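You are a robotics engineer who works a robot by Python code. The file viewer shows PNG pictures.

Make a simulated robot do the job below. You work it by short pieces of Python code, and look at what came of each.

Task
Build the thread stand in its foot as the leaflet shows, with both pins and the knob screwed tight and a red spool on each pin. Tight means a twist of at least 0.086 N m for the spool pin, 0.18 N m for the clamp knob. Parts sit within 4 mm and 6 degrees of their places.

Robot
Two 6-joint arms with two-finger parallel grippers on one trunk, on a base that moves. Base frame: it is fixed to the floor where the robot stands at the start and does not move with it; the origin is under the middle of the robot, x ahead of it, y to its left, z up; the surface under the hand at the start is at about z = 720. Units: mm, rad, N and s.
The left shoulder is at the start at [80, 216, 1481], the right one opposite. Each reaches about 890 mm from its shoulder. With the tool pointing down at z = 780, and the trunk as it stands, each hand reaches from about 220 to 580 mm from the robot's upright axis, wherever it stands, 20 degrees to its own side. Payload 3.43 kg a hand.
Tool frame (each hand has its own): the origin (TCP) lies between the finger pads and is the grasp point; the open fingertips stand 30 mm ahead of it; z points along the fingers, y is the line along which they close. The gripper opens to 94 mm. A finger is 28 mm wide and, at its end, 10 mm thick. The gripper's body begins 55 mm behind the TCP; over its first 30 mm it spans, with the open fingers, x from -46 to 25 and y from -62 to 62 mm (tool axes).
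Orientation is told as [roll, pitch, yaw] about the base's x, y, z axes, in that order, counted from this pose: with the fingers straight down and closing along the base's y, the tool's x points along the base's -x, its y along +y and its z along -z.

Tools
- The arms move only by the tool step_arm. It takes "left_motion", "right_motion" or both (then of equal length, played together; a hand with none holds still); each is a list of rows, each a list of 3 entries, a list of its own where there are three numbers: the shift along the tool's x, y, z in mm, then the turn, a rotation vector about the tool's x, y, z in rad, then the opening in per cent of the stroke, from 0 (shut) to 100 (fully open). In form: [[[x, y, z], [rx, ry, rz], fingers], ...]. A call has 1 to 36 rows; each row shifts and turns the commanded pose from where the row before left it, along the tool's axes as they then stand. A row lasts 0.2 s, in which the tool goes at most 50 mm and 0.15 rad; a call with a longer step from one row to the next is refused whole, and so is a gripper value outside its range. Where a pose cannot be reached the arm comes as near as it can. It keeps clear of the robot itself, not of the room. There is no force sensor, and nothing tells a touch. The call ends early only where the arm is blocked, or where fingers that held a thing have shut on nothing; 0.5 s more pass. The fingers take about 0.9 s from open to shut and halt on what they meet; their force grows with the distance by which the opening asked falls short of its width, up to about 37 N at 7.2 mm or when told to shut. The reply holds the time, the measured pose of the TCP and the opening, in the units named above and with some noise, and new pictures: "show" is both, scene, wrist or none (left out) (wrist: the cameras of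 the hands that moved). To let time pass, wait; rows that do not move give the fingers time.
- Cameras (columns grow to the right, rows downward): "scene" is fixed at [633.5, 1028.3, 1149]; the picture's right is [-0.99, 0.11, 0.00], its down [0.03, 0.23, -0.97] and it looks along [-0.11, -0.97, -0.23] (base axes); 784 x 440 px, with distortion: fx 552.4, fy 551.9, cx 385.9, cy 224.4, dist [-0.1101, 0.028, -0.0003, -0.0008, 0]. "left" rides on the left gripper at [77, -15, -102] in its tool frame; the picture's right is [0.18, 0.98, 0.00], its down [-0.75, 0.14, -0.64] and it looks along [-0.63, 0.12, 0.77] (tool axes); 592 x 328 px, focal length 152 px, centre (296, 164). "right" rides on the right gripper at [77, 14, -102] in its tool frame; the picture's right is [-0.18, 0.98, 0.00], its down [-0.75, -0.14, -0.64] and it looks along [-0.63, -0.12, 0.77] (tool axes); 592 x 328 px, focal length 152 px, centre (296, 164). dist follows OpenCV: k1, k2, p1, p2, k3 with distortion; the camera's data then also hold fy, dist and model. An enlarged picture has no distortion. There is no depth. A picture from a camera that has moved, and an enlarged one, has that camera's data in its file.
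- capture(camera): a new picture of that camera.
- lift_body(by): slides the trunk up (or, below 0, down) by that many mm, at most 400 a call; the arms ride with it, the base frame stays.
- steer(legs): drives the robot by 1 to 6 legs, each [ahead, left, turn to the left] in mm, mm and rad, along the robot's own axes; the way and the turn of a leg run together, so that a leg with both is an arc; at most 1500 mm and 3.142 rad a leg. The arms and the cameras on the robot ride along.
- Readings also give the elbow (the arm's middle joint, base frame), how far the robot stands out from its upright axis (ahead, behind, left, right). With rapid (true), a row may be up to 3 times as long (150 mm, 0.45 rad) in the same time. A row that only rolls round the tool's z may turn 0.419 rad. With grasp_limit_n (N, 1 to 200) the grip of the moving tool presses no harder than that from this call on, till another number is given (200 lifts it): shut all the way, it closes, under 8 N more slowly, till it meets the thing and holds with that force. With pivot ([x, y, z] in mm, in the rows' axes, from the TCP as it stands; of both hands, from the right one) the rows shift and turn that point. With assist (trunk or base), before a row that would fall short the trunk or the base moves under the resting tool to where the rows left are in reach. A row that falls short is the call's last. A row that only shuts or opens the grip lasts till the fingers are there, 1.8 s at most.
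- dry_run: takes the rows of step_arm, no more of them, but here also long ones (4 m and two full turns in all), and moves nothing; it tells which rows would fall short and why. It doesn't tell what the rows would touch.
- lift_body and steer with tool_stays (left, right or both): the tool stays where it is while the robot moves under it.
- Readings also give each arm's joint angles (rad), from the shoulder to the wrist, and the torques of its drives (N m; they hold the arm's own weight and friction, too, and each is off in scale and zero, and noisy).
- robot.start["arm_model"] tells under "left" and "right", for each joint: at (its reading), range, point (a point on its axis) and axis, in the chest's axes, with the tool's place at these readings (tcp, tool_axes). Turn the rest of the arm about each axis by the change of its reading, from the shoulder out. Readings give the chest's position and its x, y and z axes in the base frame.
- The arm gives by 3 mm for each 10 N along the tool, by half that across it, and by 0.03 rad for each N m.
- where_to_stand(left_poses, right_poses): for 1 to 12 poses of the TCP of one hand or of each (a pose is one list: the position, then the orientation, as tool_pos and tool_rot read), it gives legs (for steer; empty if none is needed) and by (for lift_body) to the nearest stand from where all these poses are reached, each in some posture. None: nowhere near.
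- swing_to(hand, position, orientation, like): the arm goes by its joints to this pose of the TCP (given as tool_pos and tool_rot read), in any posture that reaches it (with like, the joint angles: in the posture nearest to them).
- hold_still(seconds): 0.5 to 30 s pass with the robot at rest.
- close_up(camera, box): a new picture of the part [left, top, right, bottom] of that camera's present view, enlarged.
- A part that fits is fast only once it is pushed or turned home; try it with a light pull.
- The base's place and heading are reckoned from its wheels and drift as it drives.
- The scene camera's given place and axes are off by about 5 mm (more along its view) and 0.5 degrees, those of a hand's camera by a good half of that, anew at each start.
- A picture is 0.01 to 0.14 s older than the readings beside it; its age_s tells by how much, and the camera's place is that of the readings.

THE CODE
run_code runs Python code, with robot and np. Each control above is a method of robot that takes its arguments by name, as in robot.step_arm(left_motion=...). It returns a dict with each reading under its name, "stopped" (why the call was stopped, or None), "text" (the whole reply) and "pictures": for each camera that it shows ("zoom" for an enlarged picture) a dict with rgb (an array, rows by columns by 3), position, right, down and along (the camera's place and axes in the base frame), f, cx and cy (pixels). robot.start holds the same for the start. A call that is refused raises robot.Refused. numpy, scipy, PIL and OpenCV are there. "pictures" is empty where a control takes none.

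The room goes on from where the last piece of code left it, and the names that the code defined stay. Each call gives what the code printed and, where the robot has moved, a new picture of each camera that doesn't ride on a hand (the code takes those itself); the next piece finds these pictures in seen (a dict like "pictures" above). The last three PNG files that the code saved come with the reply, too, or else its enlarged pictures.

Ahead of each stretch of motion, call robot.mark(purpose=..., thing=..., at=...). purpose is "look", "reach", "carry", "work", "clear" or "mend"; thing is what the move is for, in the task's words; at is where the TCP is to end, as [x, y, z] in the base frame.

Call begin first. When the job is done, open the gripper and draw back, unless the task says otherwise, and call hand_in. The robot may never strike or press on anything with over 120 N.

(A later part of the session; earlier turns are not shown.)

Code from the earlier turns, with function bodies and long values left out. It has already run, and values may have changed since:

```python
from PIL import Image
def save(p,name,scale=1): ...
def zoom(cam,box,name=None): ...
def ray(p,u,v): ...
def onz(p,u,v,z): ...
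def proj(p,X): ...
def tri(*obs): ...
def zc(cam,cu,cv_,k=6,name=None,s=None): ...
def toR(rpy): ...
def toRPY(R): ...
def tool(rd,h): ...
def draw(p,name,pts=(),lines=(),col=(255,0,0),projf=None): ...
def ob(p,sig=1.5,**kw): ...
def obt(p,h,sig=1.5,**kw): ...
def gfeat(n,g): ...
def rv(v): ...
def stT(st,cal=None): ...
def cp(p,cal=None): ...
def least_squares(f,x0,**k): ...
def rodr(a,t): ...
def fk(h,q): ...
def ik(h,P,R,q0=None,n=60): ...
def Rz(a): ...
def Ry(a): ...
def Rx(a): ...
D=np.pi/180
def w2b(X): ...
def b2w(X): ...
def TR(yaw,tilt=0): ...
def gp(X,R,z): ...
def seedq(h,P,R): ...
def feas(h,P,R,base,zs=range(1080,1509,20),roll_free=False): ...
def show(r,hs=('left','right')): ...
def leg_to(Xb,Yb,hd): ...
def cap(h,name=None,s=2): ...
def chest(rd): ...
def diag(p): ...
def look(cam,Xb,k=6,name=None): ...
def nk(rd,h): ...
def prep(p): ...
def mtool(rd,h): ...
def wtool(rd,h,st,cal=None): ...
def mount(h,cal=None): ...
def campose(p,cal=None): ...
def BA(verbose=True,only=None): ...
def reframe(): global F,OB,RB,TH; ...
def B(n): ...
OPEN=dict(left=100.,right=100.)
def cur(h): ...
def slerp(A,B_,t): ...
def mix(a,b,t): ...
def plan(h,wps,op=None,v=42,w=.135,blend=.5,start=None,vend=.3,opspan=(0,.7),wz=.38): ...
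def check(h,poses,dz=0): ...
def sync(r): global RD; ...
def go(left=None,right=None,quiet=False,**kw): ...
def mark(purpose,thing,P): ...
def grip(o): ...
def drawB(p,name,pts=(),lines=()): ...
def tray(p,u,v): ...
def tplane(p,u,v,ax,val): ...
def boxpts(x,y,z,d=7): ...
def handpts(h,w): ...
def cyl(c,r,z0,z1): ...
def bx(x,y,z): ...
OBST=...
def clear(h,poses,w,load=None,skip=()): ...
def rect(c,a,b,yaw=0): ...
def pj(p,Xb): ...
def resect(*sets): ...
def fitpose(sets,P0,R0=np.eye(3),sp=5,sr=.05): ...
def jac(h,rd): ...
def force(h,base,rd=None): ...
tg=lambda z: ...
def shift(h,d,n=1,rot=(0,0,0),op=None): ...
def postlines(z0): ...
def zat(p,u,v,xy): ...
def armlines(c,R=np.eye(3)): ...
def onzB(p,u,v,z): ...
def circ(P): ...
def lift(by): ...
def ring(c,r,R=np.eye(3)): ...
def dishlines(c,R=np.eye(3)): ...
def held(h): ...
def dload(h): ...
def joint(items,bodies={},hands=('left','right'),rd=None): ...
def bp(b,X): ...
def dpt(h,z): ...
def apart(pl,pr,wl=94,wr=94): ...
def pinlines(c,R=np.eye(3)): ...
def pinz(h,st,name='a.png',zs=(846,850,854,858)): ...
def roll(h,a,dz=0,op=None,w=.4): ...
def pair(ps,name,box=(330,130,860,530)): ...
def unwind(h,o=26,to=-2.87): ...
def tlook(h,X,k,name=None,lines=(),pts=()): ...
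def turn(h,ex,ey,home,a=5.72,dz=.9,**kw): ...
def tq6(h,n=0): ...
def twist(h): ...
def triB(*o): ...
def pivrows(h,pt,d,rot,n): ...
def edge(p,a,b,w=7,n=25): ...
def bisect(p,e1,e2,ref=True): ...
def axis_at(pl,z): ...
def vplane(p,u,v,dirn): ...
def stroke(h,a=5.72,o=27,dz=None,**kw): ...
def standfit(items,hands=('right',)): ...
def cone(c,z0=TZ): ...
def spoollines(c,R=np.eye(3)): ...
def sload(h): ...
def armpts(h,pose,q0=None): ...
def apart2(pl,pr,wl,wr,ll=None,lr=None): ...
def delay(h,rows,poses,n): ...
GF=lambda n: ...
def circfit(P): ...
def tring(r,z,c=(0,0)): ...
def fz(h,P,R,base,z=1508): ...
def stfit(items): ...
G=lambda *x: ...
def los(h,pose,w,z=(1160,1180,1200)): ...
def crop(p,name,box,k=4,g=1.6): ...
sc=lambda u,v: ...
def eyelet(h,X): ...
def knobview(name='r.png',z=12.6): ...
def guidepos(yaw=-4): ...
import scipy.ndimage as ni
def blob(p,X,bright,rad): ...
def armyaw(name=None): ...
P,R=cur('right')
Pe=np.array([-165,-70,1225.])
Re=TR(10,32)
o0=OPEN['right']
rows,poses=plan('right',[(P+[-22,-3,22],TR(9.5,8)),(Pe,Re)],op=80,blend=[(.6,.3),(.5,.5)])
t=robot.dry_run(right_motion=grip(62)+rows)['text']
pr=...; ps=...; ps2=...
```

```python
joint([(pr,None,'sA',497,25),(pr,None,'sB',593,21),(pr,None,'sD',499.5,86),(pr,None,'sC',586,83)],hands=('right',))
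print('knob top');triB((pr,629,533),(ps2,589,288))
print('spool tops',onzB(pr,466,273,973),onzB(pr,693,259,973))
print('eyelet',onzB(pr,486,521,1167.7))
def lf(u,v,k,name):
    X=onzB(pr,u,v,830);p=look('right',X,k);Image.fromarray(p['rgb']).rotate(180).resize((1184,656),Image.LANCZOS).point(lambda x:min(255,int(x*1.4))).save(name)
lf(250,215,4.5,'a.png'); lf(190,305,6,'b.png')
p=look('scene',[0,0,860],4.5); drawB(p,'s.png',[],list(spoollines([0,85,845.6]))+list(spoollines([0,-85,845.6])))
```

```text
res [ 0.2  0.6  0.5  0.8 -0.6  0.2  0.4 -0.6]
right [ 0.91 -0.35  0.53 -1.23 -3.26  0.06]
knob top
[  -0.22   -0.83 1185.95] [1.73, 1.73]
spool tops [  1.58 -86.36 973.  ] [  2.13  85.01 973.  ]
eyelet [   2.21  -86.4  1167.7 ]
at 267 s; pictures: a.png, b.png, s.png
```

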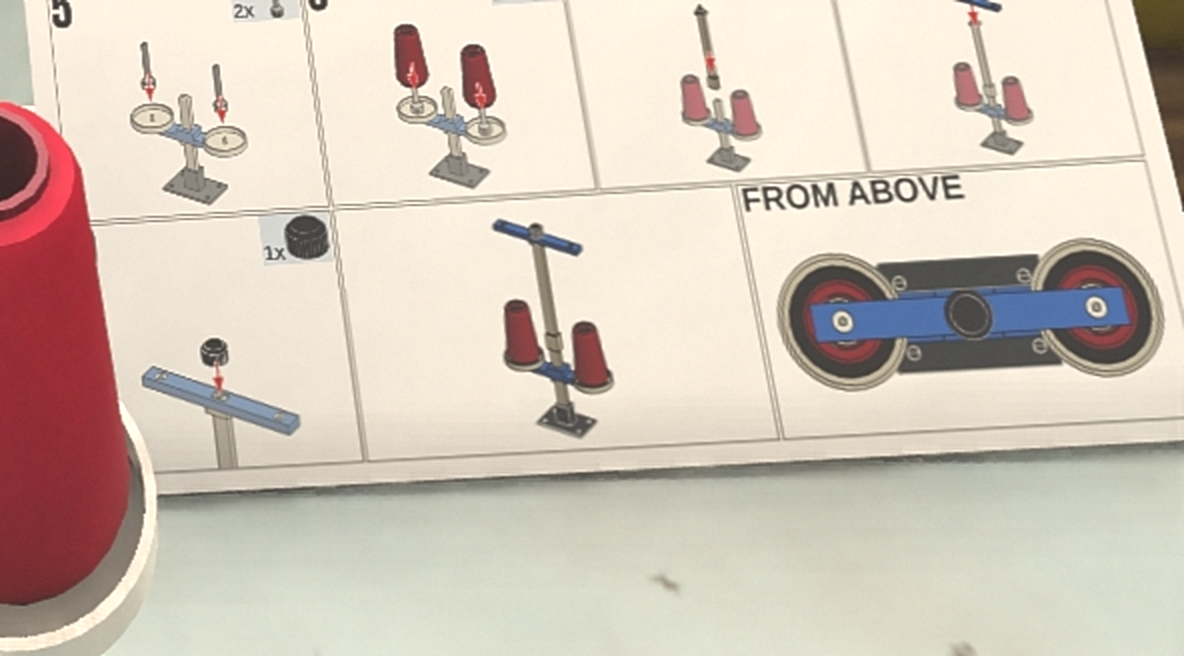

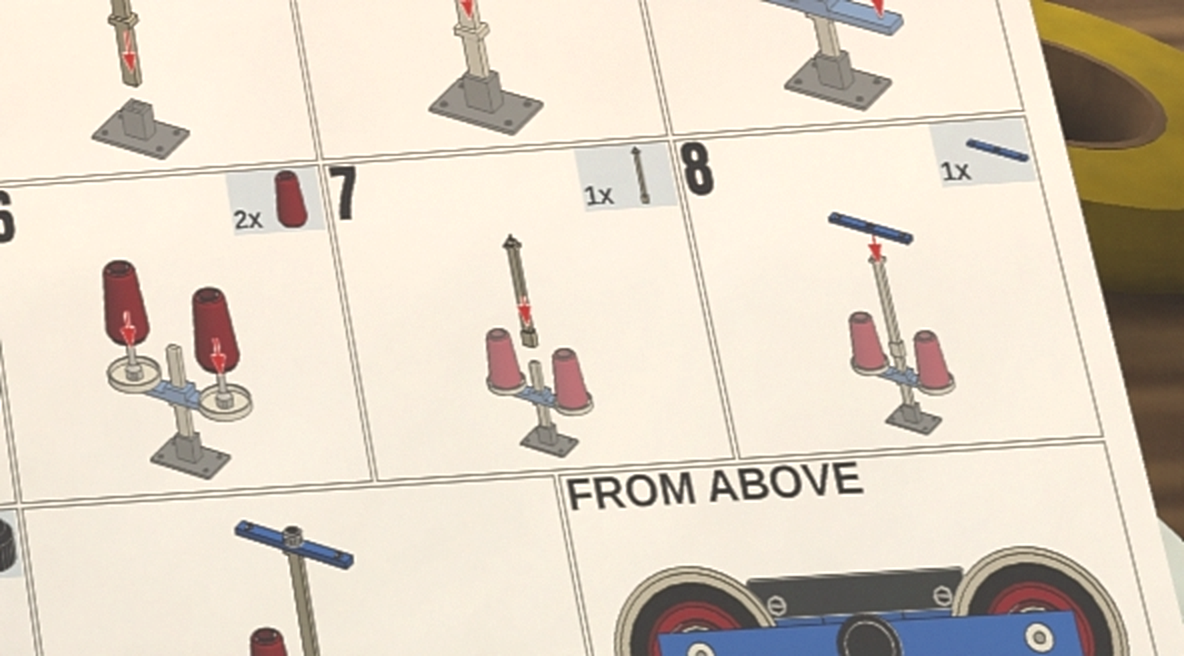

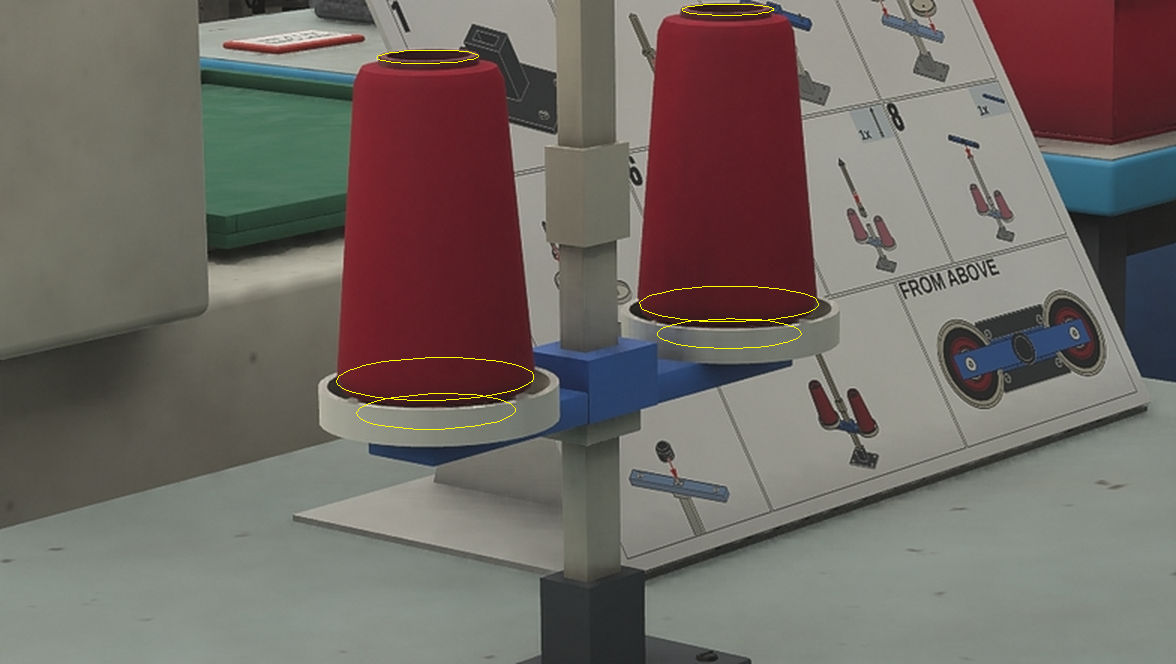

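Request:
hand_in()

```text
Handed in.
```

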